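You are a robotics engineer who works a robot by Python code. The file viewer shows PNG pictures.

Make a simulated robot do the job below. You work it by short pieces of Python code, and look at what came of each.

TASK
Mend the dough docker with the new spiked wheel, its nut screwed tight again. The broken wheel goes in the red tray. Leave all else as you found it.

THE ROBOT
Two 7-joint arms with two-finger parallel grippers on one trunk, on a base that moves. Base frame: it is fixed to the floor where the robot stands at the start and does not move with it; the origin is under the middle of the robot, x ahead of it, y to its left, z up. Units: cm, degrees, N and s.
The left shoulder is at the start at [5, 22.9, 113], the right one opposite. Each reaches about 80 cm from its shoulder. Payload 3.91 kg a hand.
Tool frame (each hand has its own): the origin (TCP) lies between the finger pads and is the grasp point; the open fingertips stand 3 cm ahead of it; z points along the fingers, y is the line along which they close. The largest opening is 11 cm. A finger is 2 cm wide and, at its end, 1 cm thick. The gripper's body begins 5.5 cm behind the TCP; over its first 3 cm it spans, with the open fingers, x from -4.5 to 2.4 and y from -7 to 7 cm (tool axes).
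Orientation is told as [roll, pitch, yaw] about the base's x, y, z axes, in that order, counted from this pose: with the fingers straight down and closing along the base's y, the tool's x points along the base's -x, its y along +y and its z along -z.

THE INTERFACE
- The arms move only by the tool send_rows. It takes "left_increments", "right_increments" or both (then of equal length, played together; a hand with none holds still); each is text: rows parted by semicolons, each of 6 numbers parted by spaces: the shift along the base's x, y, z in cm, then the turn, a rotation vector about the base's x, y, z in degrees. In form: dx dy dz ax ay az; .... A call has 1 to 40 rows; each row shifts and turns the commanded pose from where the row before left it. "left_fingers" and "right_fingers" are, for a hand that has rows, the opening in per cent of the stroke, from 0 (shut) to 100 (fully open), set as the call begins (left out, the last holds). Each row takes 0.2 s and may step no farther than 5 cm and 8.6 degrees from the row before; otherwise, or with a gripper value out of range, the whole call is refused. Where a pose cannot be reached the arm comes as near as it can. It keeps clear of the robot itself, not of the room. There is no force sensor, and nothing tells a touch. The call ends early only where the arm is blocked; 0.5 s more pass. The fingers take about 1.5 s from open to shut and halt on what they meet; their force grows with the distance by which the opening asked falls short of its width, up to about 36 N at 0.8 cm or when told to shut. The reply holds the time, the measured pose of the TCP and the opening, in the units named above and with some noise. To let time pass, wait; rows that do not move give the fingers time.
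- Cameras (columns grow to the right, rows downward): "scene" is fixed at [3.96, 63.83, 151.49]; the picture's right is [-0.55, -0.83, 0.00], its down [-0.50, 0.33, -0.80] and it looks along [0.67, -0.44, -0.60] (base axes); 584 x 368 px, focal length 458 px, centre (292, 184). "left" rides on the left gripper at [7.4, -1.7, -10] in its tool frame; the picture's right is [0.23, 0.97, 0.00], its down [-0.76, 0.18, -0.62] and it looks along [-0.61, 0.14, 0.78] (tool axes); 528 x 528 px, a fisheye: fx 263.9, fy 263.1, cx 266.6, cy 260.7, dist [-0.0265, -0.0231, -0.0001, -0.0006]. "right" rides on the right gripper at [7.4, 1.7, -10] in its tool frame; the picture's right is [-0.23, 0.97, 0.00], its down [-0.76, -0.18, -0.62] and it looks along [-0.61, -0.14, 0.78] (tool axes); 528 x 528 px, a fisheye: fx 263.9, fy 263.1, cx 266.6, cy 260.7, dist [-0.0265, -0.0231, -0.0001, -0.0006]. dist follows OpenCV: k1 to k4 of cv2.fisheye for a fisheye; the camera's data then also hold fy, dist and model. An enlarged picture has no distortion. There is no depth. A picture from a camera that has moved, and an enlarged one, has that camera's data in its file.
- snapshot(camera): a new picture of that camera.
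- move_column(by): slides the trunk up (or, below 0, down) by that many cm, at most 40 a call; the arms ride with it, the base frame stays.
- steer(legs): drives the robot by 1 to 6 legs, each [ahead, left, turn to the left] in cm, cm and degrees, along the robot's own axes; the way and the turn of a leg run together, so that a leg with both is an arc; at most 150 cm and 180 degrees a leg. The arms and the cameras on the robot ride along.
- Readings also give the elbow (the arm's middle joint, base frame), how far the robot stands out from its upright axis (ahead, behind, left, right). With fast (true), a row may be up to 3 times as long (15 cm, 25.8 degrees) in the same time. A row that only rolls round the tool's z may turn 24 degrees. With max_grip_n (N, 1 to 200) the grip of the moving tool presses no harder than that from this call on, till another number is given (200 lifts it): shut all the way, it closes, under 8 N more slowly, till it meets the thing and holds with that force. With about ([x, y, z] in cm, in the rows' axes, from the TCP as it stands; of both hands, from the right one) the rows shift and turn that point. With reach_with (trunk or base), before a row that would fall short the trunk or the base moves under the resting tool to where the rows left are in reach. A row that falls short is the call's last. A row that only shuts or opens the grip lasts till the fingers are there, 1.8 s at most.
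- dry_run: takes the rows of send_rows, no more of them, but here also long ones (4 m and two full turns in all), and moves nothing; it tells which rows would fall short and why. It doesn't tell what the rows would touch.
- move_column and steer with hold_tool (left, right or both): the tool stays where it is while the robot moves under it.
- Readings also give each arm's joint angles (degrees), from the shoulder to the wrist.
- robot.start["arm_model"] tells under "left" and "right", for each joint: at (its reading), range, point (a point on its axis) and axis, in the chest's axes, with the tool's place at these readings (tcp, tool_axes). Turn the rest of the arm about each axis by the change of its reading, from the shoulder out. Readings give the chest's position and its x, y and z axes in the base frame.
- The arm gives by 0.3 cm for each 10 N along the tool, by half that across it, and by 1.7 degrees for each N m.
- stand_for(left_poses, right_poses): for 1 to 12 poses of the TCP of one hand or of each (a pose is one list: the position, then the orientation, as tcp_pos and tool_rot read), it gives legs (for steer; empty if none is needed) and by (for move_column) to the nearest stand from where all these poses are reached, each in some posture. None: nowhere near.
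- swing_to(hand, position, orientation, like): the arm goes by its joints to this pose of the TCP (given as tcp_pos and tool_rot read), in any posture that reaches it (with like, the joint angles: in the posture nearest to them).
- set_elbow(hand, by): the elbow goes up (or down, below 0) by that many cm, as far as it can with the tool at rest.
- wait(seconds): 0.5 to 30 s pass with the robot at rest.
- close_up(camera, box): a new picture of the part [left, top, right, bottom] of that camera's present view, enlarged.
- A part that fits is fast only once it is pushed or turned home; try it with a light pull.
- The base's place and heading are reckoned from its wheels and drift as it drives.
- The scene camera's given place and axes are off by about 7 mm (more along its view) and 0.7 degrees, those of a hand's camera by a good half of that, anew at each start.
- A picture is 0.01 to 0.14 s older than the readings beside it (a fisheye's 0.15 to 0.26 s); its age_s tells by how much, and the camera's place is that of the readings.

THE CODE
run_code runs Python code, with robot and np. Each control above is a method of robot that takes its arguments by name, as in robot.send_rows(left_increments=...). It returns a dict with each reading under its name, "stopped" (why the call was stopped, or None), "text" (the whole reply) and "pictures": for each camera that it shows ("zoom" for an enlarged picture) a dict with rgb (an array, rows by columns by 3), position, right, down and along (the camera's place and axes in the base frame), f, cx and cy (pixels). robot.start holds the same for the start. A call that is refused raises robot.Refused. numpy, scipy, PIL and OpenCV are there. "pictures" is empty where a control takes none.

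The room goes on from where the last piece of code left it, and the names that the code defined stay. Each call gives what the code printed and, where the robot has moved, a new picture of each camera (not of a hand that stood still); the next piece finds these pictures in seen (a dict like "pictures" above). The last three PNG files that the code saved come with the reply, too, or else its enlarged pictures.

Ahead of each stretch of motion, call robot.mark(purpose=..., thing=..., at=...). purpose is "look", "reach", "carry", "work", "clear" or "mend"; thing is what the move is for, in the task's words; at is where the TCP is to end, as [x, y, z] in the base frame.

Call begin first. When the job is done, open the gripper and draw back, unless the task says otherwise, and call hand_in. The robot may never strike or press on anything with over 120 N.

Request:
begin()

```text
The code runs in /workdir/runs/start0.
t: 0.0
left_tcp_pos: [27.25, 40.53, 105.98]
left_tool_rot: [0.0, -0.1, 0.0]
left_opening: 10.99
left_joint angles: [35.6, 115.4, -22.6, 127.0, 115.6, -89.7, 24.4]
left_elbow: [-0.95, 51.42, 124.32]
right_tcp_pos: [41.62, 2.08, 114.07]
right_tool_rot: [0.0, 0.0, 0.0]
right_opening: 11.0
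right_joint angles: [105.1, 7.2, -72.0, 82.2, -76.9, 111.2, -100.2]
right_elbow: [34.85, -24.82, 121.7]
trunk travel left (down, up): [-35.0, 15.3]
robot x, y, heading: [0.25, -0.08, -0.1]
stands out: [46.1, 29.5, 58.3, 31.4]
chest position: [-0.04, -0.07, 112.97]
chest axes: [[1.0, 0.0, 0.0], [0.0, 1.0, 0.0], [0.0, 0.0, 1.0]]
at 0 s; pictures: scene, right, left
```

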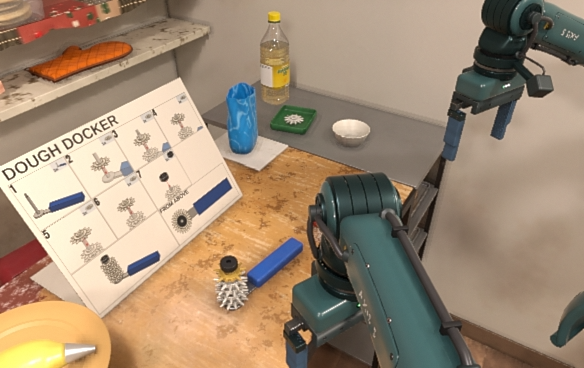

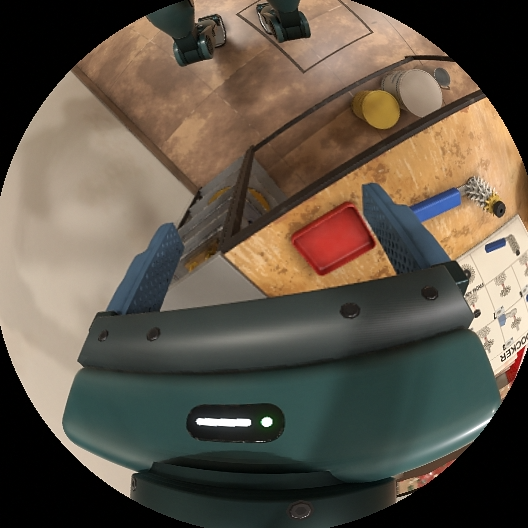

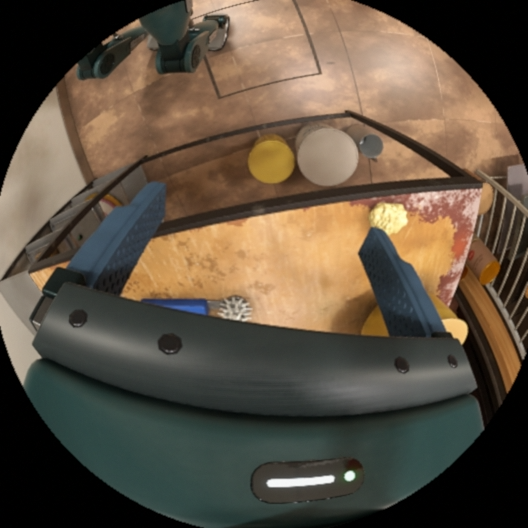

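```python
from PIL import Image
print(robot.start.keys())
print(robot.start["arm_model"])
for k,v in robot.start["pictures"].items():
    print(k,{a:b for a,b in v.items() if a!='rgb'})
def save(p,name,scale=1):
    im=Image.fromarray(np.asarray(p['rgb']).astype(np.uint8))
    if scale!=1: im=im.resize((int(im.width*scale),int(im.height*scale)),Image.LANCZOS)
    im.save(name)
r=robot.close_up(camera="scene",box=[0,70,250,320]); save(r['pictures']['zoom'],'a.png'); print(r['pictures']['zoom']['rgb'].shape)
r=robot.close_up(camera="scene",box=[200,225,310,325]); save(r['pictures']['zoom'],'b.png'); zd=r['pictures']['zoom']
r=robot.close_up(camera="scene",box=[250,85,390,165]); save(r['pictures']['zoom'],'c.png')
```

```text
dict_keys(['stopped', 'text', 't', 'left_tcp_pos', 'left_tool_rot', 'left_opening', 'left_joint angles', 'left_elbow', 'right_tcp_pos', 'right_tool_rot', 'right_opening', 'right_joint angles', 'right_elbow', 'trunk travel left (down, up)', 'robot x, y, heading', 'stands out', 'chest position', 'chest axes', 'pictures', 'arm_model'])
{'left': {'at': [35.64, 115.38, -22.61, 127.01, 115.6, -89.69, 24.35], 'range': [[-66.0, 170.0], [-23.0, 147.0], [-147.0, 147.0], [2.0, 144.0], [-164.0, 164.0], [-115.0, 115.0], [-172.0, 172.0]], 'point': [[5.0, 16.46, 0.0], [5.0, 22.9, 0.0], [2.68, 31.3, 3.24], [-0.84, 51.24, 11.31], [8.66, 48.92, 12.12], [27.24, 40.51, 12.01], [27.24, 40.51, 6.51]], 'axis': [[0.0, -1.0, 0.0], [0.8127, 0.0, 0.5826], [0.2498, -0.9035, -0.3484], [0.1736, 0.3957, -0.9018], [-0.911, 0.4123, 0.0056], [-0.4123, -0.911, -0.0001], [0.0001, -0.0001, 1.0]], 'slides': [False, False, False, False, False, False, False], 'tcp': [27.24, 40.51, -6.99], 'tool_axes': [[-1.0, 0.0, 0.0001], [0.0, 1.0, 0.0001], [-0.0001, 0.0001, -1.0]]}, 'right': {'at': [105.15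, 7.24, -72.03, 82.18, -76.86, 111.17, -100.19], 'range': [[-66.0, 170.0], [-23.0, 147.0], [-147.0, 147.0], [2.0, 144.0], [-164.0, 164.0], [-115.0, 115.0], [-172.0, 172.0]], 'point': [[5.0, -16.46, 0.0], [5.0, -22.9, 0.0], [13.91, -24.07, 2.41], [34.75, -24.92, 8.69], [38.23, -16.61, 12.59], [41.59, 2.11, 19.96], [41.59, 2.11, 14.46]], 'axis': [[0.0, -1.0, 0.0], [0.2613, 0.0, -0.9653], [0.9576, -0.126, 0.2592], [-0.286, -0.306, 0.908], [0.1651, 0.9177, 0.3613], [-0.9842, 0.177, 0.0001], [0.0, 0.0001, -1.0]], 'slides': [False, False, False, False, False, False, False], 'tcp': [41.59, 2.11, 0.96], 'tool_axes': [[-1.0, 0.0001, 0.0], [0.0001, 1.0, 0.0001], [0.0, 0.0001, -1.0]]}}
scene {'position': array([  3.96,  63.83, 151.49]), 'right': array([-0.5535, -0.8329,  0.    ]), 'down': array([-0.4958,  0.3295, -0.8035]), 'along': array([ 0.6692, -0.4447, -0.5953]), 'f': 457.6, 'cx': 292.0, 'cy': 184.0, 'age_s': 0.031}
right {'position': array([ 34.2 ,   3.82, 124.11]), 'right': array([ 0.2274,  0.9738, -0.0017]), 'down': array([ 0.7621, -0.1768,  0.6229]), 'along': array([ 0.6063, -0.1428, -0.7823]), 'f': 263.9, 'cx': 266.6, 'cy': 260.7, 'fy': 263.1, 'dist': array([-0.0265, -0.0231, -0.0001, -0.0006]), 'model': 'fisheye', 'age_s': 0.167}
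left {'position': array([ 19.9 ,  38.65, 116.08]), 'right': array([-2.260e-01,  9.741e-01, -4.000e-04]), 'down': array([0.7616, 0.1769, 0.6234]), 'along': array([ 0.6073,  0.1406, -0.7819]), 'f': 263.9, 'cx': 266.6, 'cy': 260.7, 'fy': 263.1, 'dist': array([-0.0265, -0.0231, -0.0001, -0.0006]), 'model': 'fisheye', 'age_s': 0.224}
(368, 584, 3)
at 0 s; pictures: a.png, b.png, c.png
```

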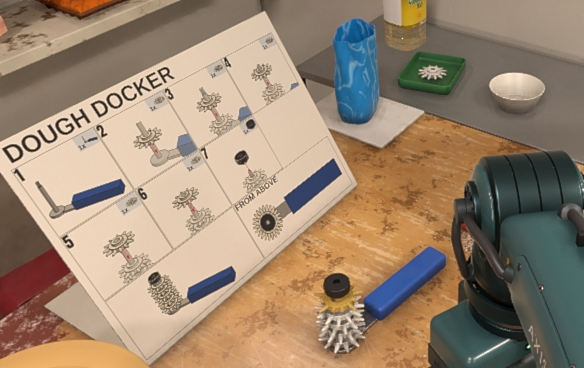

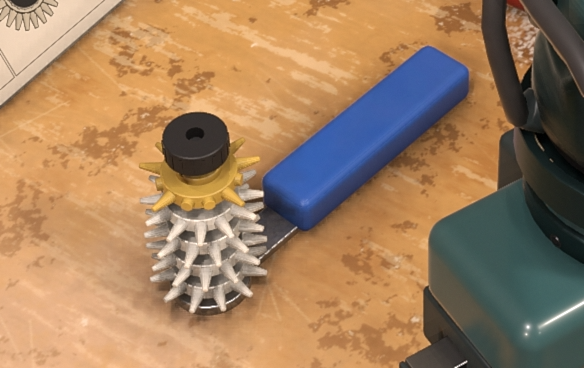

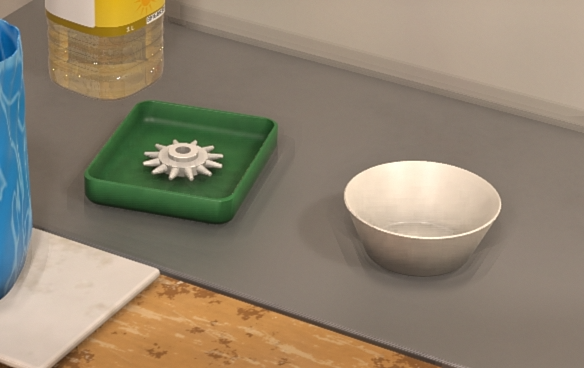

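```python
r=robot.close_up(camera="scene",box=[0,140,140,240]); save(r['pictures']['zoom'],'a.png',1.6)
r=robot.close_up(camera="scene",box=[100,80,240,180]); save(r['pictures']['zoom'],'b.png',1.6)
r=robot.close_up(camera="scene",box=[110,150,240,250]); save(r['pictures']['zoom'],'c.png',1.6)
```

```text
at 0 s; pictures: a.png, b.png, c.png
```

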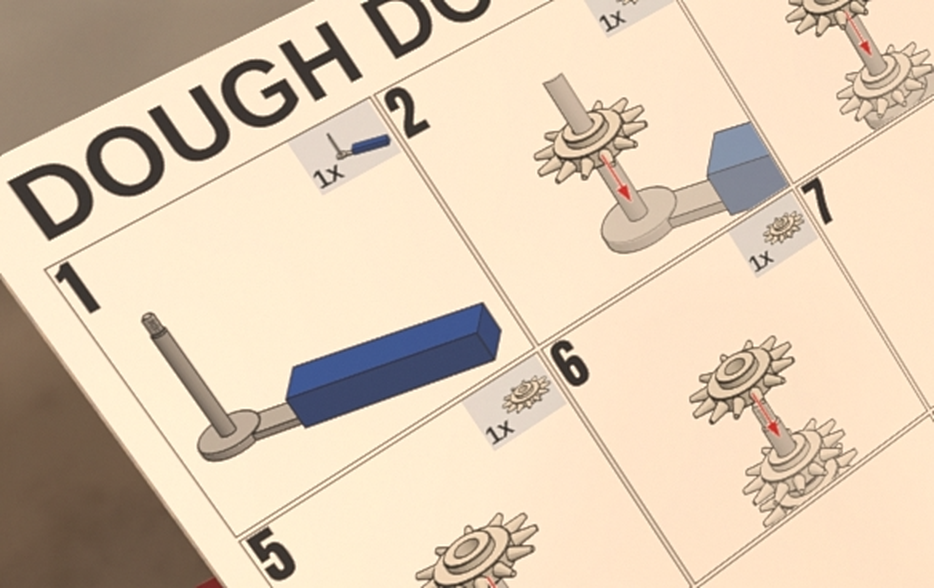

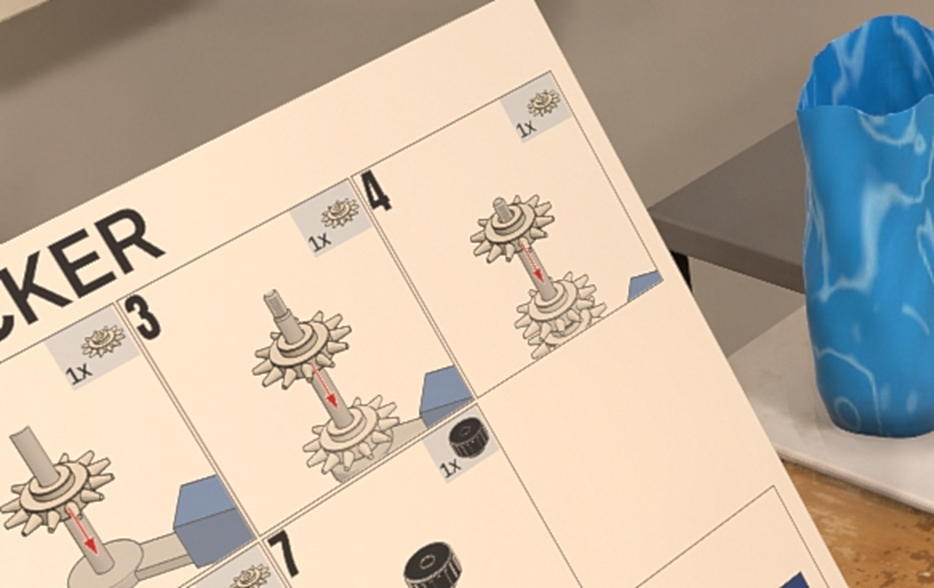

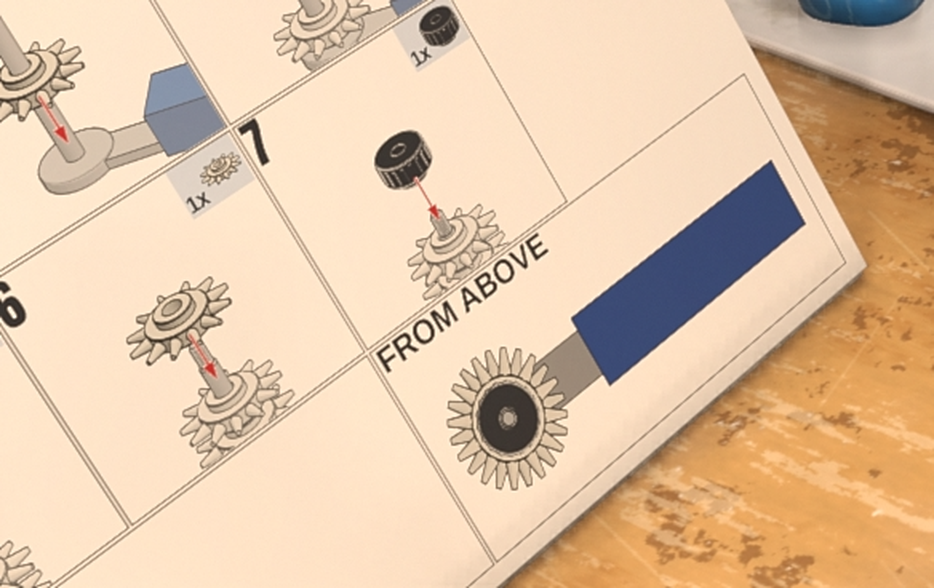

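```python
r=robot.close_up(camera="scene",box=[190,250,285,315]); save(r['pictures']['zoom'],'a.png',1.6); z1=r['pictures']['zoom']
r=robot.close_up(camera="scene",box=[255,95,335,145]); save(r['pictures']['zoom'],'b.png',1.6); z2=r['pictures']['zoom']
r=robot.close_up(camera="scene",box=[55,210,175,300]); save(r['pictures']['zoom'],'c.png',1.6)
for z in (z1,z2): print({a:b for a,b in z.items() if a!='rgb'})
```

```text
{'position': array([  3.96,  63.83, 151.49]), 'right': array([-0.5535, -0.8329,  0.    ]), 'down': array([-0.4958,  0.3295, -0.8035]), 'along': array([ 0.6692, -0.4447, -0.5953]), 'f': 2590.7, 'cx': 600.6, 'cy': -373.7, 'age_s': 0.031}
{'position': array([  3.96,  63.83, 151.49]), 'right': array([-0.5535, -0.8329,  0.    ]), 'down': array([-0.4958,  0.3295, -0.8035]), 'along': array([ 0.6692, -0.4447, -0.5953]), 'f': 3340.5, 'cx': 270.1, 'cy': 651.2, 'age_s': 0.031}
at 0 s; pictures: a.png, b.png, c.png
```

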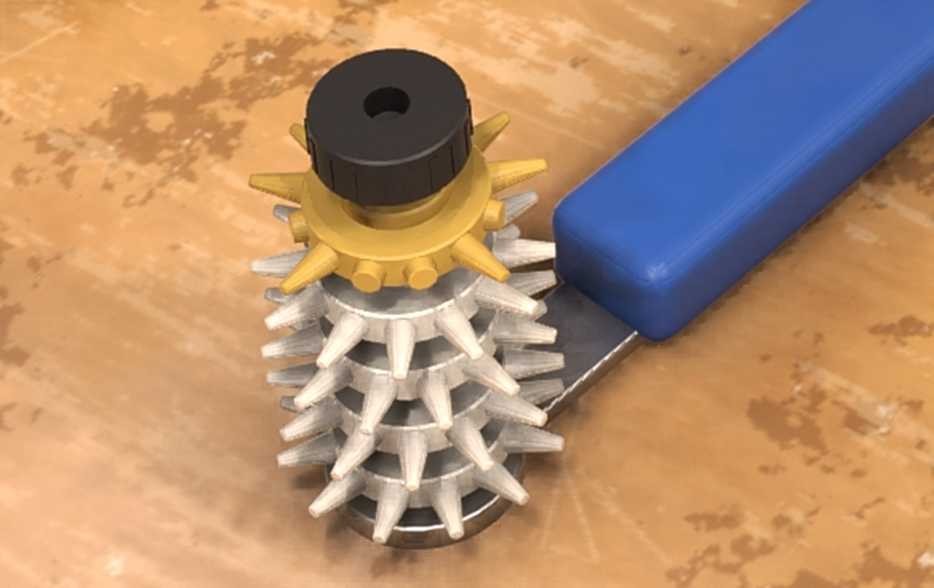

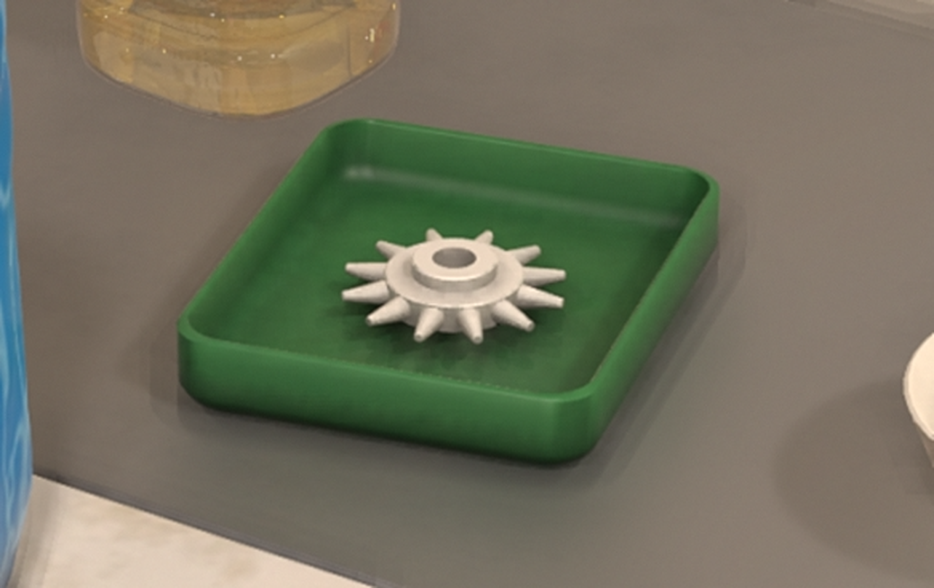

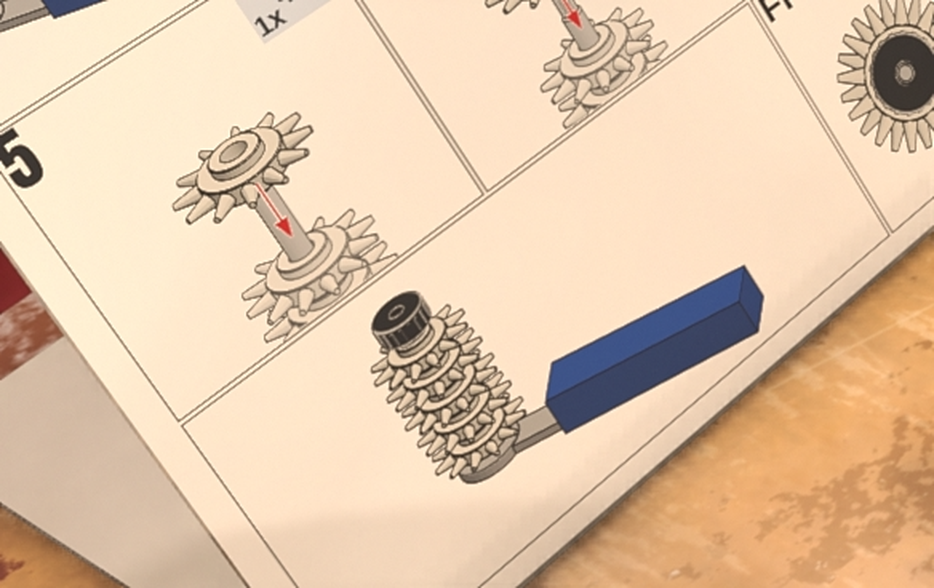

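```python
r=robot.close_up(camera="right",box=[400,155,520,245]); save(r['pictures']['zoom'],'a.png',1.6); zr=r['pictures']['zoom']
r=robot.close_up(camera="left",box=[135,265,275,345]); save(r['pictures']['zoom'],'b.png',1.6); zl=r['pictures']['zoom']
r=robot.close_up(camera="right",box=[200,170,400,320]); save(r['pictures']['zoom'],'c.png',1.6); zr2=r['pictures']['zoom']
for z in (zr,zl,zr2): print({a:b for a,b in z.items() if a!='rgb'},z['rgb'].shape)
```

```text
{'position': array([ 34.2 ,   3.82, 124.11]), 'right': array([ 0.2274,  0.9738, -0.0017]), 'down': array([ 0.7621, -0.1768,  0.6229]), 'along': array([ 0.6063, -0.1428, -0.7823]), 'f': 254.0, 'cx': -17.0, 'cy': 544.6, 'age_s': 0.167} (528, 528, 3)
{'position': array([ 19.9 ,  38.65, 116.08]), 'right': array([-2.260e-01,  9.741e-01, -4.000e-04]), 'down': array([0.7616, 0.1769, 0.6234]), 'along': array([ 0.6073,  0.1406, -0.7819]), 'f': 866.7, 'cx': 499.1, 'cy': 96.4, 'age_s': 0.224} (528, 528, 3)
{'position': array([ 34.2 ,   3.82, 124.11]), 'right': array([ 0.2274,  0.9738, -0.0017]), 'down': array([ 0.7621, -0.1768,  0.6229]), 'along': array([ 0.6063, -0.1428, -0.7823]), 'f': 613.3, 'cx': 165.9, 'cy': 309.1, 'age_s': 0.167} (528, 528, 3)
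at 0 s; pictures: a.png, b.png, c.png
```

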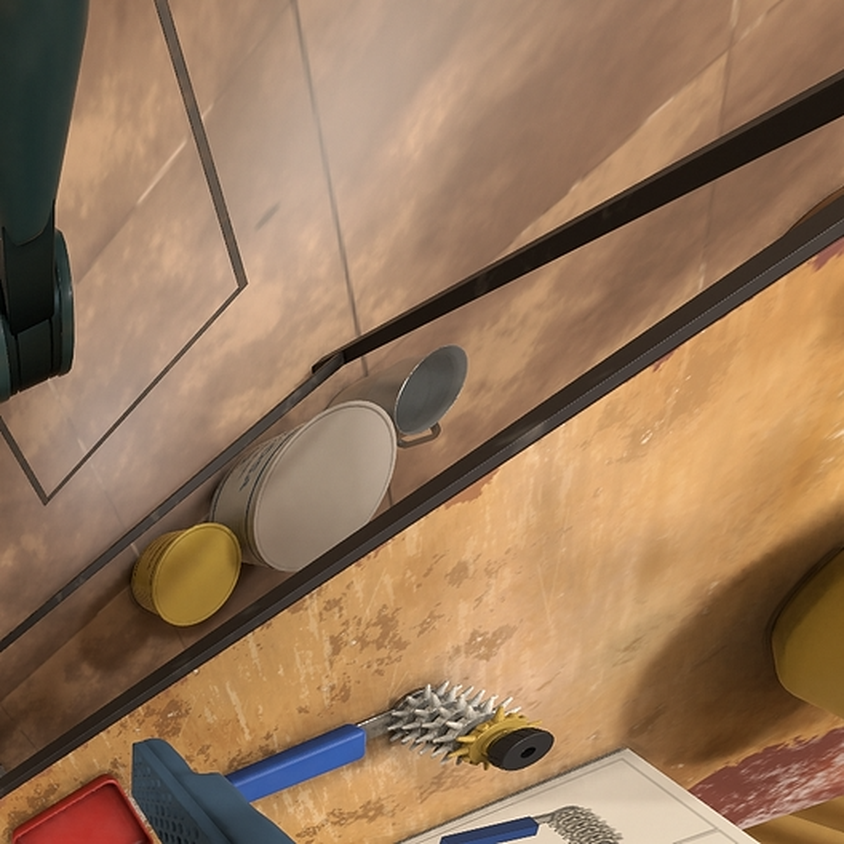

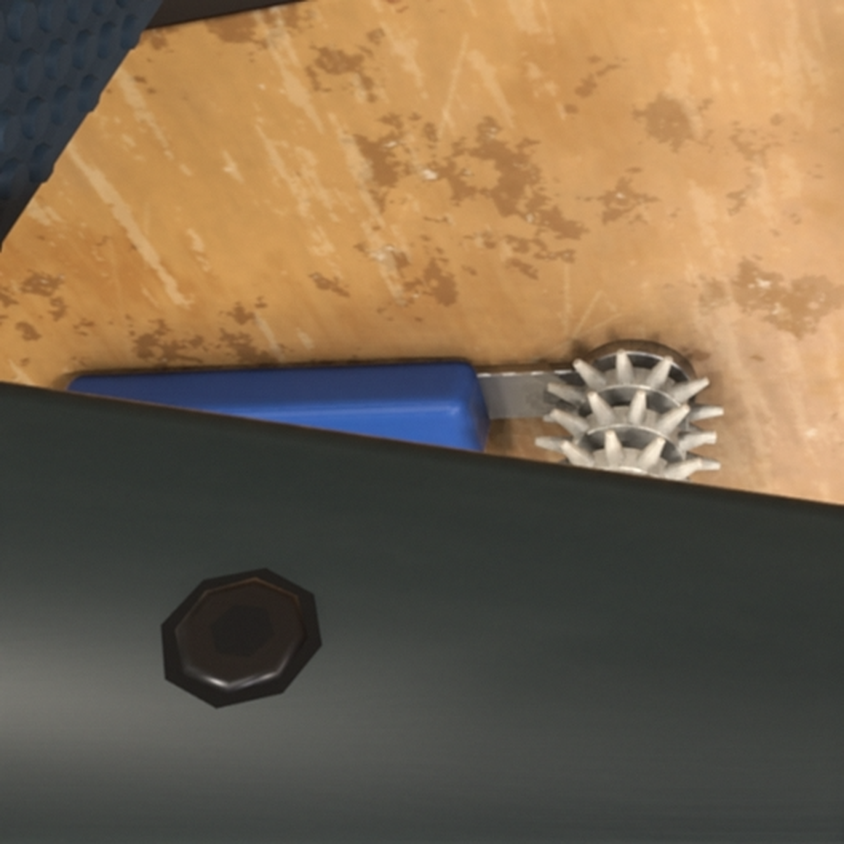

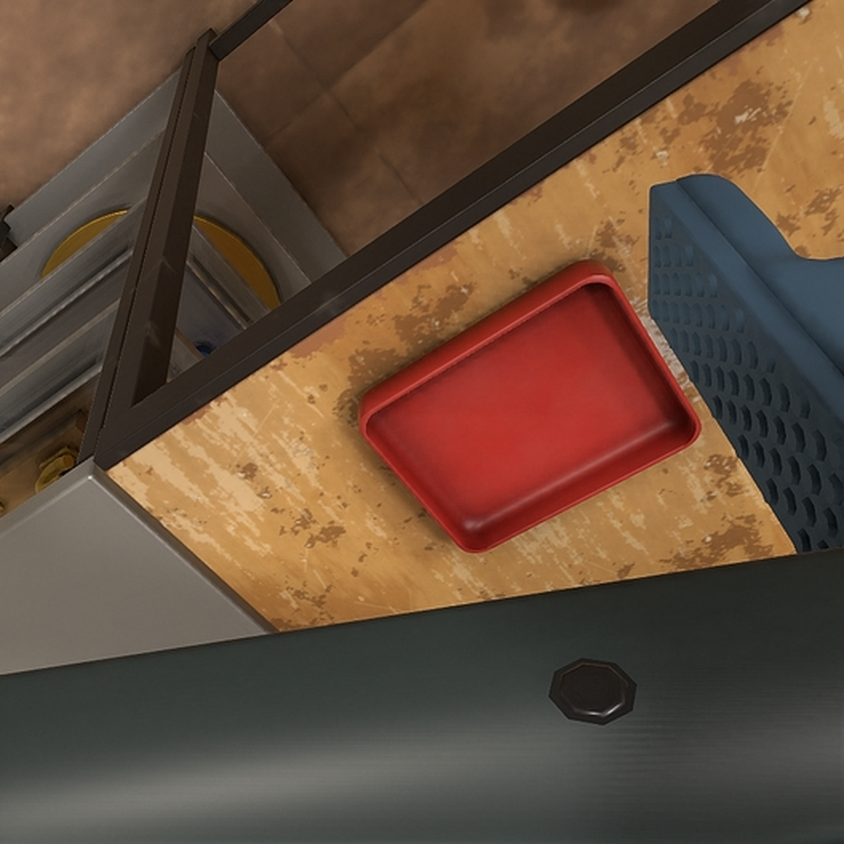

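```python
import cv2
from scipy.spatial.transform import Rotation as R
np.set_printoptions(precision=2,suppress=True)
def ray(p,u,v,s=1):
    if s!=1: u=(u+.5)/s-.5; v=(v+.5)/s-.5
    if p.get('model')=='fisheye':
        K=np.array([[p['f'],0,p['cx']],[0,p['fy'],p['cy']],[0,0,1.]])
        x,y=cv2.fisheye.undistortPoints(np.array([[[u,v]]],float),K,np.array(p['dist'],float))[0,0]
    else:
        x=(u-p['cx'])/p['f']; y=(v-p['cy'])/p['f']
    d=np.array(p['along'])+x*np.array(p['right'])+y*np.array(p['down'])
    return np.array(p['position'],float),d/np.linalg.norm(d)
def proj(p,X,s=1):
    d=np.array(X,float)-p['position']; c=np.array([d@p['right'],d@p['down'],d@p['along']])
    if p.get('model')=='fisheye':
        r=np.hypot(c[0],c[1]); th=np.arctan2(r,c[2]); k=p['dist']
        td=th*(1+k[0]*th**2+k[1]*th**4+k[2]*th**6+k[3]*th**8)
        uv=np.array([p['cx']+p['f']*td*c[0]/r,p['cy']+p['fy']*td*c[1]/r])
    else: uv=np.array([p['cx']+p['f']*c[0]/c[2],p['cy']+p['f']*c[1]/c[2]])
    return (uv+.5)*s-.5
def tri(*rs):
    A=np.zeros((3,3));b=np.zeros(3)
    for o,d in rs:
        M=np.eye(3)-np.outer(d,d);A+=M;b+=M@o
    X=np.linalg.solve(A,b)
    return X,[round(float(np.linalg.norm(np.cross(X-o,d))),2) for o,d in rs]
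def onz(r,z):
    o,d=r; return o+d*(z-o[2])/d[2]
S0=robot.start['pictures']['scene'];R0=robot.start['pictures']['right'];L0=robot.start['pictures']['left']
print('nut top',tri(ray(z1,387,101,1.6),ray(zr,528,752,1.6)))
print('handle corner top (near, robot side)',tri(ray(z1,657,272,1.6),ray(zl,455,405,1.6),ray(zr,362,736,1.6)))
print('table mark V',tri(ray(z1,551,482,1.6),ray(zl,570,338,1.6)))
print('neck corner',tri(ray(z1,638,333,1.6),ray(zl,478,374,1.6)))
```

```text
nut top (array([55.82, 42.35, 94.1 ]), [0.12, 0.12])
handle corner top (near, robot side) (array([56.1 , 36.23, 85.85]), [0.54, 0.69, 0.23])
table mark V (array([56.8 , 39.12, 80.8 ]), [0.57, 0.57])
neck corner (array([58.15, 36.11, 82.11]), [0.44, 0.44])
at 0 s; pictures: none, as the robot has not moved
```

```python
def projN(p,X):
    d=X-p['position']; c=np.stack([d@p['right'],d@p['down'],d@p['along']],-1)
    if p.get('model')=='fisheye':
        r=np.hypot(c[...,0],c[...,1])+1e-9; th=np.arctan2(r,c[...,2]); k=p['dist']
        td=th*(1+k[0]*th**2+k[1]*th**4+k[2]*th**6+k[3]*th**8)
        return np.stack([p['cx']+p['f']*td*c[...,0]/r,p['cy']+p['fy']*td*c[...,1]/r],-1)
    return np.stack([p['cx']+p['f']*c[...,0]/c[...,2],p['cy']+p['f']*c[...,1]/c[...,2]],-1)
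def ortho(p,z,xr,yr,res,grid=None):
    xs=np.arange(xr[1],xr[0],-res); ys=np.arange(yr[1],yr[0],-res)
    X=np.stack(list(np.meshgrid(xs,ys,indexing='ij'))+[np.full((len(xs),len(ys)),z)],-1)
    uv=projN(p,X).astype(np.float32)
    im=cv2.remap(np.ascontiguousarray(p['rgb']).astype(np.uint8),uv[...,0],uv[...,1],cv2.INTER_CUBIC)
    if grid:
        for x in np.arange(np.ceil(xr[0]/grid)*grid,xr[1],grid):
            i=int(round((xr[1]-x)/res)); cv2.line(im,(0,i),(im.shape[1],i),(0,255,255),1); cv2.putText(im,f'{x:g}',(2,i-2),0,0.45,(0,255,0),1)
        for y in np.arange(np.ceil(yr[0]/grid)*grid,yr[1],grid):
            j=int(round((yr[1]-y)/res)); cv2.line(im,(j,0),(j,im.shape[0]),(0,255,255),1); cv2.putText(im,f'{y:g}',(j+2,12),0,0.45,(0,255,0),1)
    return im
for n,p in (('a',S0),('b',R0),('c',L0)):
    Image.fromarray(ortho(p,82.5,(25,125),(-35,85),0.125,10)).save(n+'.png')
```

```text
at 0 s; pictures: a.png, b.png, c.png
```

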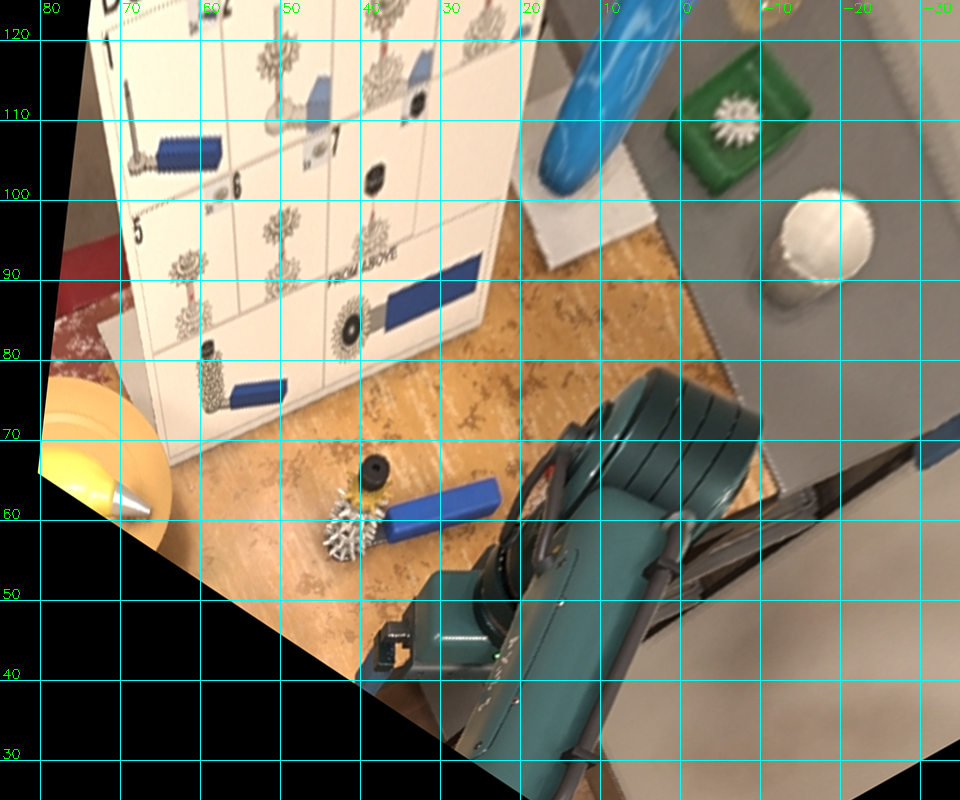

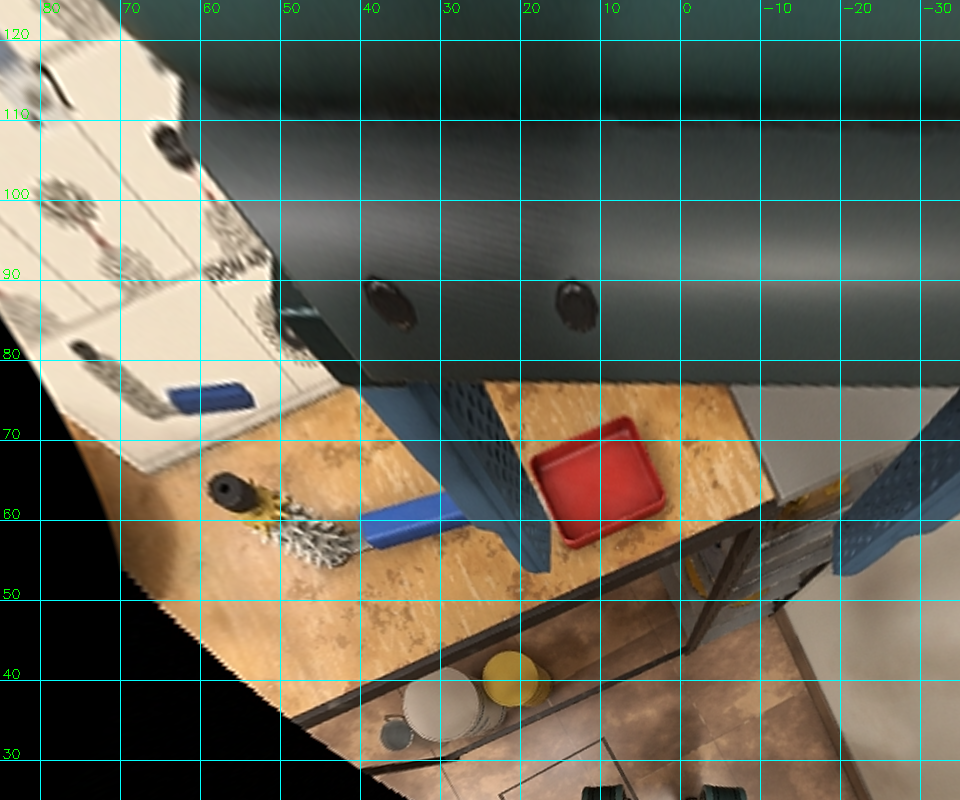

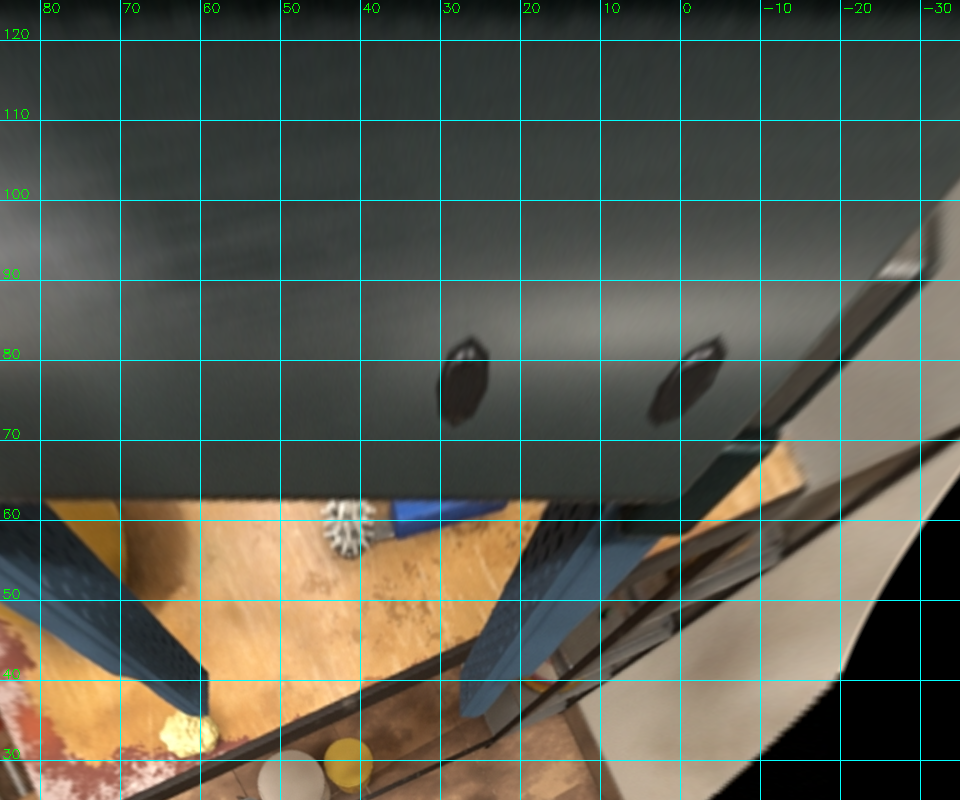

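```python
r=robot.close_up(camera="right",box=[140,0,340,110]); save(r['pictures']['zoom'],'a.png',1.3); zb=r['pictures']['zoom']
print({a:b for a,b in zb.items() if a!='rgb'})
r=robot.close_up(camera="scene",box=[100,200,330,368]); zs=r['pictures']['zoom']
ims=[ortho(p,84,(40,75),(20,70),0.08,5) for p in (zs,zr,zl)]
Image.fromarray(np.vstack([np.hstack(ims[:2]),np.hstack([ims[2],ims[2]*0])])).save('b.png')
Image.fromarray(np.hstack([ortho(p,8,(-20,60),(-40,40),0.15,10) for p in (R0,L0)])).save('c.png')
```

```text
{'position': array([ 34.2 ,   3.82, 124.11]), 'right': array([ 0.23,  0.97, -0.  ]), 'down': array([ 0.76, -0.18,  0.62]), 'along': array([ 0.61, -0.14, -0.78]), 'f': 196.9, 'cx': 422.0, 'cy': 422.0, 'age_s': 0.167}
at 0 s; pictures: a.png, b.png, c.png
```

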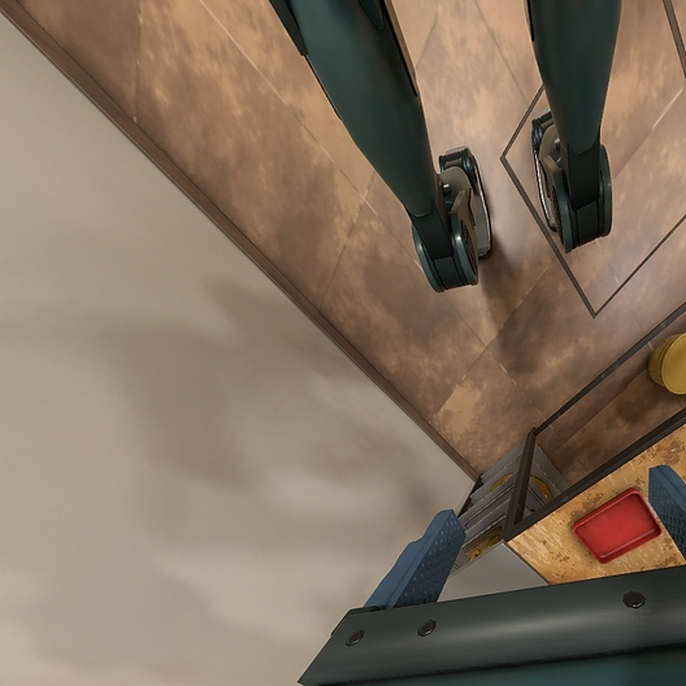

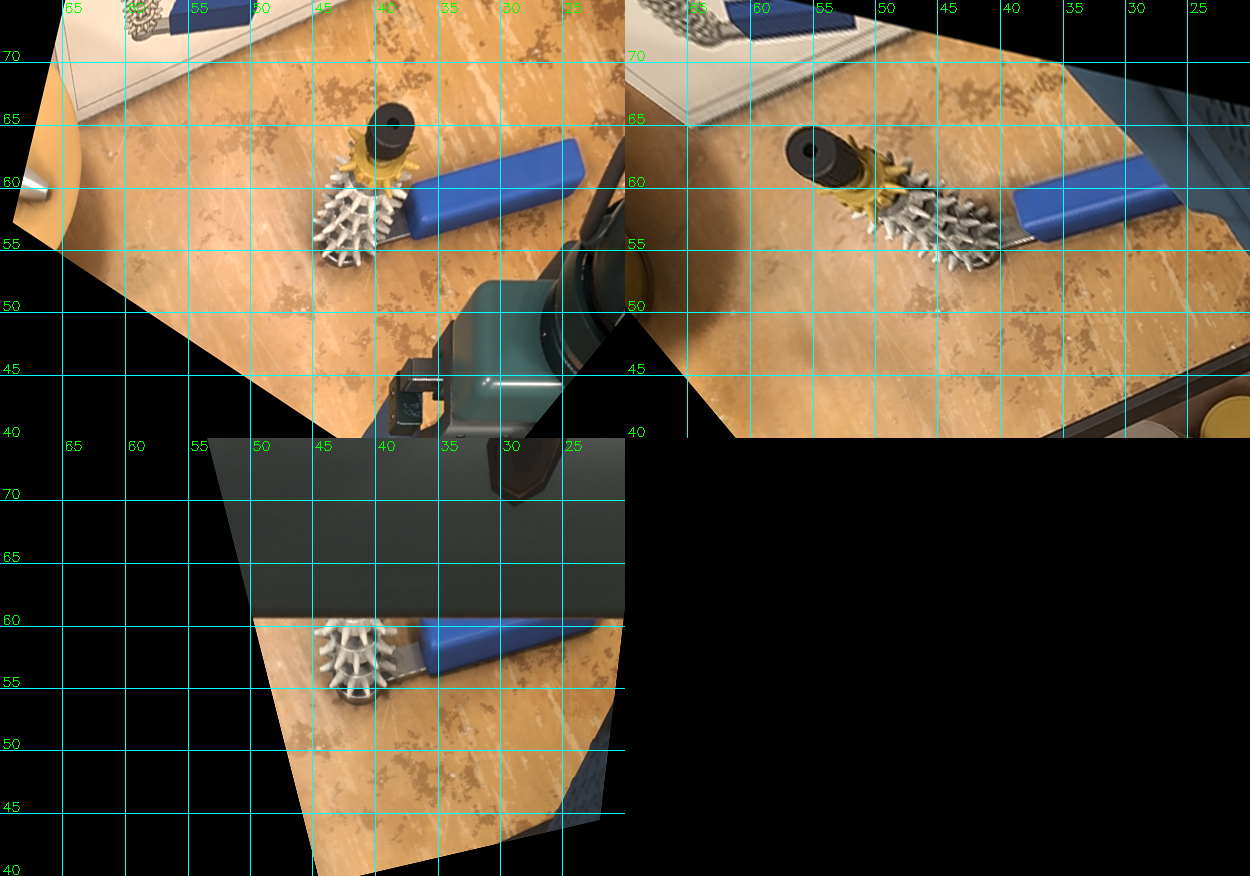

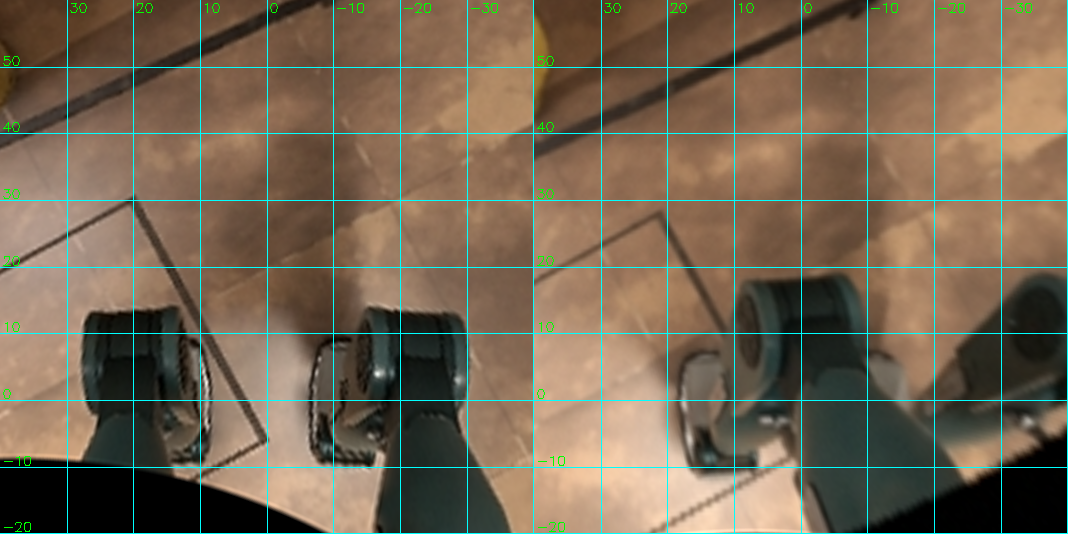

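```python
print('new wheel',onz(ray(z2,454,258,1.6),85.8))
print('tray corners',[onz(ray(z2,u,v,1.6),86.0) for u,v in ((172,330),(345,116),(728,172),(580,400))])
print('handle top',[onz(ray(zd,u,v),86.3) for u,v in ((305,203),(264,178),(430,45),(470,70))])
print('red tray',[onz(ray(zr2,u,v,1.6),86.5) for u,v in ((355,420),(600,272),(705,430),(472,560))])
print('wall',[onz(ray(zb,u,v,1.3),0) for u,v in ((10,0),(320,310),(470,470))])
print('table edge',[onz(ray(zr,u,v,1.6),84) for u,v in ((0,790),(844,235))],onz(ray(zr2,105,470,1.6),84))
print('vase',onz(ray(S0,242,148),85),'bowl',onz(ray(S0,351,141),84),'bottle',onz(ray(S0,276,98),84))
Rt0=np.diag([-1.,1,-1])
def rot(rpy): return R.from_euler('xyz',rpy,degrees=True).as_matrix()@Rt0
def rpy(M): return R.from_matrix(M@Rt0.T).as_euler('xyz',degrees=True)
Lp=[[56,42.3,96,0,0,0],[56,42.3,104,0,0,-100]]
Rp=[[60.3,27.5,87.5,0,-20,107],[56,42.3,94,0,0,90],[56,42.3,100,0,0,90],[62.5,10,89,0,0,50],[104,-3,87.6,0,0,0]]
print(robot.stand_for(left_poses=Lp,right_poses=Rp))
print(robot.stand_for(left_poses=Lp,right_poses=Rp[:-1]))
print(robot.stand_for(right_poses=Rp[-1:]))
```

```text
new wheel [105.74  -4.47  85.8 ]
tray corners [array([106.21,   3.73,  86.  ]), array([113.7 ,  -6.27,  86.  ]), array([105.38, -12.93,  86.  ]), array([97.65, -2.78, 86.  ])]
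handle top [array([55.61, 37.  , 86.3 ]), array([58.24, 37.91, 86.3 ]), array([61.78, 25.28, 86.3 ]), array([58.89, 24.55, 86.3 ])]
red tray [array([59.98,  1.97, 86.5 ]), array([54.98, 13.14, 86.5 ]), array([64.21, 17.73, 86.5 ]), array([69.95,  6.36, 86.5 ])]
wall [array([ -54.22, -102.64,   -0.  ]), array([  6.15, -73.48,   0.  ]), array([ 72.69, -45.65,   0.  ])]
table edge [array([54.89,  1.93, 84.  ]), array([31.92, 54.39, 84.  ])] [ 61.84 -11.15  84.  ]
vase [100.02  16.39  85.  ] bowl [ 87.63 -11.87  84.  ] bottle [122.71  -8.7   84.  ]
{'stopped': None, 'text': 'legs: None\nby: None', 'legs': None, 'by': None, 'pictures': {}}
{'stopped': None, 'text': 'legs: [[7.5, 30.0, 0.0]]\nby: 0.0', 'legs': [[7.5, 30.0, 0.0]], 'by': 0.0, 'pictures': {}}
{'stopped': None, 'text': 'legs: [[30.0, -22.5, 0.0], [0.0, 0.0, 90.0]]\nby: 0.0', 'legs': [[30.0, -22.5, 0.0], [0.0, 0.0, 90.0]], 'by': 0.0, 'pictures': {}}
at 0 s; pictures: scene
```

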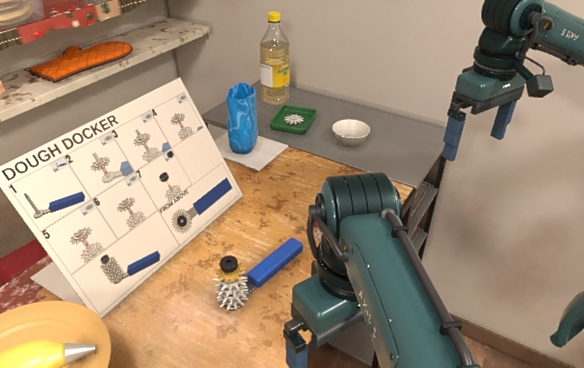

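```python
from scipy.optimize import least_squares
AM=robot.start['arm_model']
def fk(hand,q,full=False):
    m=AM[hand]; T=np.eye(4); pts=[]
    for i in range(7):
        a=np.array(m['axis'][i]);a/=np.linalg.norm(a);p=np.array(m['point'][i])
        pts.append(T[:3,:3]@p+T[:3,3])
        Ri=R.from_rotvec(a*np.radians(q[i]-m['at'][i])).as_matrix()
        Ti=np.eye(4);Ti[:3,:3]=Ri;Ti[:3,3]=p-Ri@p; T=T@Ti
    P=T[:3,:3]@np.array(m['tcp'])+T[:3,3]; M=T[:3,:3]@np.array(m['tool_axes']).T
    return (P,M,np.array(pts)) if full else (P,M)
def Rz(a): return R.from_euler('z',a,degrees=True).as_matrix()
def ik(hand,P,M,stand,q0,zc=112.97,w=0.003):
    C=Rz(stand[2]); Pc=C.T@(np.array(P)-[stand[0],stand[1],zc]); Mc=C.T@M
    lo,hi=np.array(AM[hand]['range'],float).T
    q0=np.clip(q0,lo+1,hi-1)
    def f(q):
        p,m=fk(hand,q); return np.r_[p-Pc,20*R.from_matrix(m@Mc.T).as_rotvec(),w*(q-q0)]
    s=least_squares(f,q0,bounds=(lo+.5,hi-.5))
    pts=fk(hand,s.x,True)[2]
    return s.x,np.linalg.norm(s.fun[:6]),C@pts[3]+[stand[0],stand[1],zc]
TH=24.0
nv=np.array([np.cos(np.radians(TH)),np.sin(np.radians(TH))]);tv=np.array([-nv[1],nv[0]])
def st(n,t,h): return np.r_[n*nv+t*tv,TH+h]
qL=np.array(robot.start['left_joint angles']);qR=np.array(robot.start['right_joint angles'])
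for s in (st(21,5,0),st(21,3,10),st(21,-2,25),st(21,-5,15)):
    print('stand',s)
    print(' L nut',*ik('left',[56,42.3,96],rot([0,0,0]),s,qL))
    print(' R handle',*ik('right',[60.3,27.5,87.5],rot([0,-20,107]),s,qR))
    print(' R axle',*ik('right',[56,42.3,94],rot([0,0,90]),s,qR))
    print(' R tray',*ik('right',[62.5,10,89],rot([0,0,50]),s,qR))
for s in (st(22,-25,25),st(22,-25,35),st(22,-30,30)):
    print('stand',s)
    print(' R new',*ik('right',[105.7,-4.5,87.6],rot([0,0,30]),s,qR))
```

```text
stand [17.15 13.11 24.  ]
 L nut [-65.5  146.5   62.86 102.25 107.41 -68.5   37.46] 2.759617018127774 [ 28.7   60.43 123.26]
 R handle [ 114.98   18.85 -136.74  109.87  -90.11   27.16 -171.5 ] 3.668127393568108 [ 59.8   -2.51 124.22]
 R axle [  90.79   -6.61  -91.1    66.05  -90.05   88.57 -171.5 ] 0.9468983528700355 [ 56.69  11.72 113.35]
 R tray [  80.78   54.23  -88.6   116.4   -97.54   86.96 -143.69] 0.0029470310476763057 [ 58.59 -19.76 109.85]
stand [17.96 11.28 34.  ]
 L nut [-65.5  146.5   64.52 104.92 106.3  -60.96  30.87] 7.359485418587679 [ 21.13  59.86 123.32]
 R handle [ 115.43   30.24 -137.36  114.27  -90.17   31.3  -171.5 ] 2.189991666171008 [ 64.07  -2.66 123.43]
 R axle [  88.13    3.38  -87.2    72.02  -92.62   91.97 -167.45] 0.0025722159170235227 [ 60.56  12.59 112.05]
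 R tray [  80.57   66.43  -89.56  124.95  -97.81   85.45 -137.18] 0.0034592050634467656 [ 61.99 -19.95 110.65]
stand [20.    6.71 49.  ]
 L nut [-65.5  146.5   65.8  107.78 104.92 -51.61  19.57] 13.474114813466416 [ 10.49  54.44 123.36]
 R handle [ 105.53   51.77 -123.98  118.82  -95.16   46.68 -171.5 ] 0.05516195487568921 [ 71.31  -4.71 117.38]
 R axle [  87.34   16.4   -86.06   79.97  -93.08   92.68 -157.58] 0.0019714575342977816 [ 65.58  13.82 111.7 ]
 R tray [  81.31   81.    -92.53  135.56  -98.94   83.22 -125.88] 0.004195330732095073 [ 67.84 -19.34 111.85]
stand [21.22  3.97 39.  ]
 L nut [-65.5  146.5   62.7   99.79 107.6  -63.04  20.16] 6.0889801757068085 [ 20.13  52.67 123.26]
 R handle [ 103.     30.84 -120.41  107.47  -90.38   44.49 -171.5 ] 0.6934970008680017 [ 69.58  -4.87 118.17]
 R axle [  88.76   -5.64  -87.74   57.19  -92.34   91.32 -168.22] 0.003770166779823922 [ 60.16  12.52 112.38]
 R tray [  79.87   58.39  -88.87  125.9   -98.71   87.04 -123.32] 0.0031209021731164284 [ 69.2  -19.25 109.85]
stand [ 30.27 -13.89  49.  ]
 R new [  81.18   46.9   -85.1    38.13  -92.5    84.29 -169.9 ] 0.005229434499168358 [ 81.57 -22.2  109.67]
stand [ 30.27 -13.89  59.  ]
 R new [  78.78   67.47  -85.64   53.82  -89.91   82.61 -164.82] 0.0028606696535355557 [ 83.3  -24.19 110.45]
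stand [ 32.3  -18.46  54.  ]
 R new [  80.36   53.24  -85.03   48.28  -92.46   84.1  -161.08] 0.0031414363973862095 [ 84.58 -25.68 109.77]
at 0 s; pictures: none, as the robot has not moved
```

```python
for s in (st(21,5,0),st(21,3,10),st(21,0,15),st(21,-2,25)):
    print('stand',s)
    for q0 in ([85,30,80,80,90,-85,0],[85,30,80,80,-90,85,0]):
        print(' L nut',*ik('left',[56,42.3,96],rot([0,0,0 if q0[4]>0 else 180]),s,np.array(q0,float)))
    print(' R handle',*ik('right',[60.6,27.5,87.3],rot([0,40,-72.7]),s,np.array([80,30,-80,80,-90,60,0.])))
    print(' R axle',*ik('right',[56,42.3,94],rot([0,0,-40]),s,qR))
    print(' R tray',*ik('right',[62.5,10,89],rot([0,0,-40]),s,qR))
print(rot([0,40,-72.7]))
```

```text
stand [17.15 13.11 24.  ]
 L nut [  68.05   24.1   -56.45   95.22   70.44 -114.5    36.86] 0.004810493263099959 [ 32.8   57.34 103.16]
 L nut [  68.06   24.1   -56.45   95.22 -109.55  114.5    36.87] 0.004810357929515853 [ 32.81  57.34 103.16]
 R handle [ 67.94  41.32 -82.03 102.91 -89.1   50.75 -29.46] 0.0015839664599161965 [ 59.66 -13.81 103.99]
 R axle [ 87.91  -7.8  -86.74  62.71 -93.47  92.19 -45.62] 0.0018754140232333863 [ 56.31  12.25 111.97]
 R tray [ 77.51  54.12 -84.69 116.4  -98.68  88.91 -53.98] 0.003325744520533477 [ 58.45 -19.78 108.87]
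stand [17.96 11.28 34.  ]
 L nut [  69.61   12.33  -57.19   85.11   65.52 -114.5    27.53] 0.004339895512614454 [ 30.64  53.47 103.31]
 L nut [  69.62   12.33  -57.19   85.11 -114.46  114.5    27.54] 0.004339835851002511 [ 30.65  53.47 103.31]
 R handle [ 67.61  53.16 -83.62 111.61 -93.55  45.85 -20.65] 0.001643103117121579 [ 63.65 -14.01 105.49]
 R axle [ 86.85   3.29 -85.31  72.   -94.4   93.3  -37.56] 0.0023264687143322994 [ 60.52  12.61 111.42]
 R tray [ 77.99  66.4  -86.62 124.94 -98.31  86.5  -47.35] 0.003840671698645517 [ 61.92 -19.99 110.12]
stand [19.18  8.54 39.  ]
 L nut [  69.87    8.95  -56.32   80.69   63.04 -114.5    20.75] 0.004180662952498149 [ 29.49  50.44 103.38]
 L nut [  69.88    8.94  -56.32   80.69 -116.95  114.5    20.76] 0.004180658496725238 [ 29.49  50.44 103.38]
 R handle [ 67.74  55.5  -84.62 114.56 -98.69  44.05 -12.71] 0.0017264629328203956 [ 66.71 -13.86 105.87]
 R axle [ 86.75   4.93 -85.04  71.55 -94.57  93.4  -34.66] 0.002427551067853063 [ 62.01  12.88 111.38]
 R tray [ 77.91  68.61 -87.14 128.38 -98.67  86.16 -41.06] 0.004074764058423462 [ 65.2  -19.86 110.31]
stand [20.    6.71 49.  ]
 L nut [  70.11   -4.52  -53.31   68.1    54.2  -114.5     8.92] 0.003769254126466965 [ 28.3   45.01 103.62]
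 L nut [  70.12   -4.52  -53.31   68.1  -125.79  114.5     8.93] 0.00376941761919247 [ 28.3   45.01 103.62]
 R handle [  66.53   67.17  -85.74  121.84 -104.55   40.17   -3.81] 0.0024867846966134944 [ 69.92 -13.13 107.58]
 R axle [ 85.54  16.24 -83.43  79.95 -95.16  94.47 -27.74] 0.002869268171463479 [ 65.5   13.85 110.84]
 R tray [ 80.14  81.01 -91.3  135.55 -98.99  83.4  -35.93] 0.004576263056505678 [ 67.83 -19.35 111.76]
[[-0.23  0.95 -0.19]
 [ 0.73  0.3   0.61]
 [ 0.64 -0.   -0.77]]
at 0 s; pictures: none, as the robot has not moved
```

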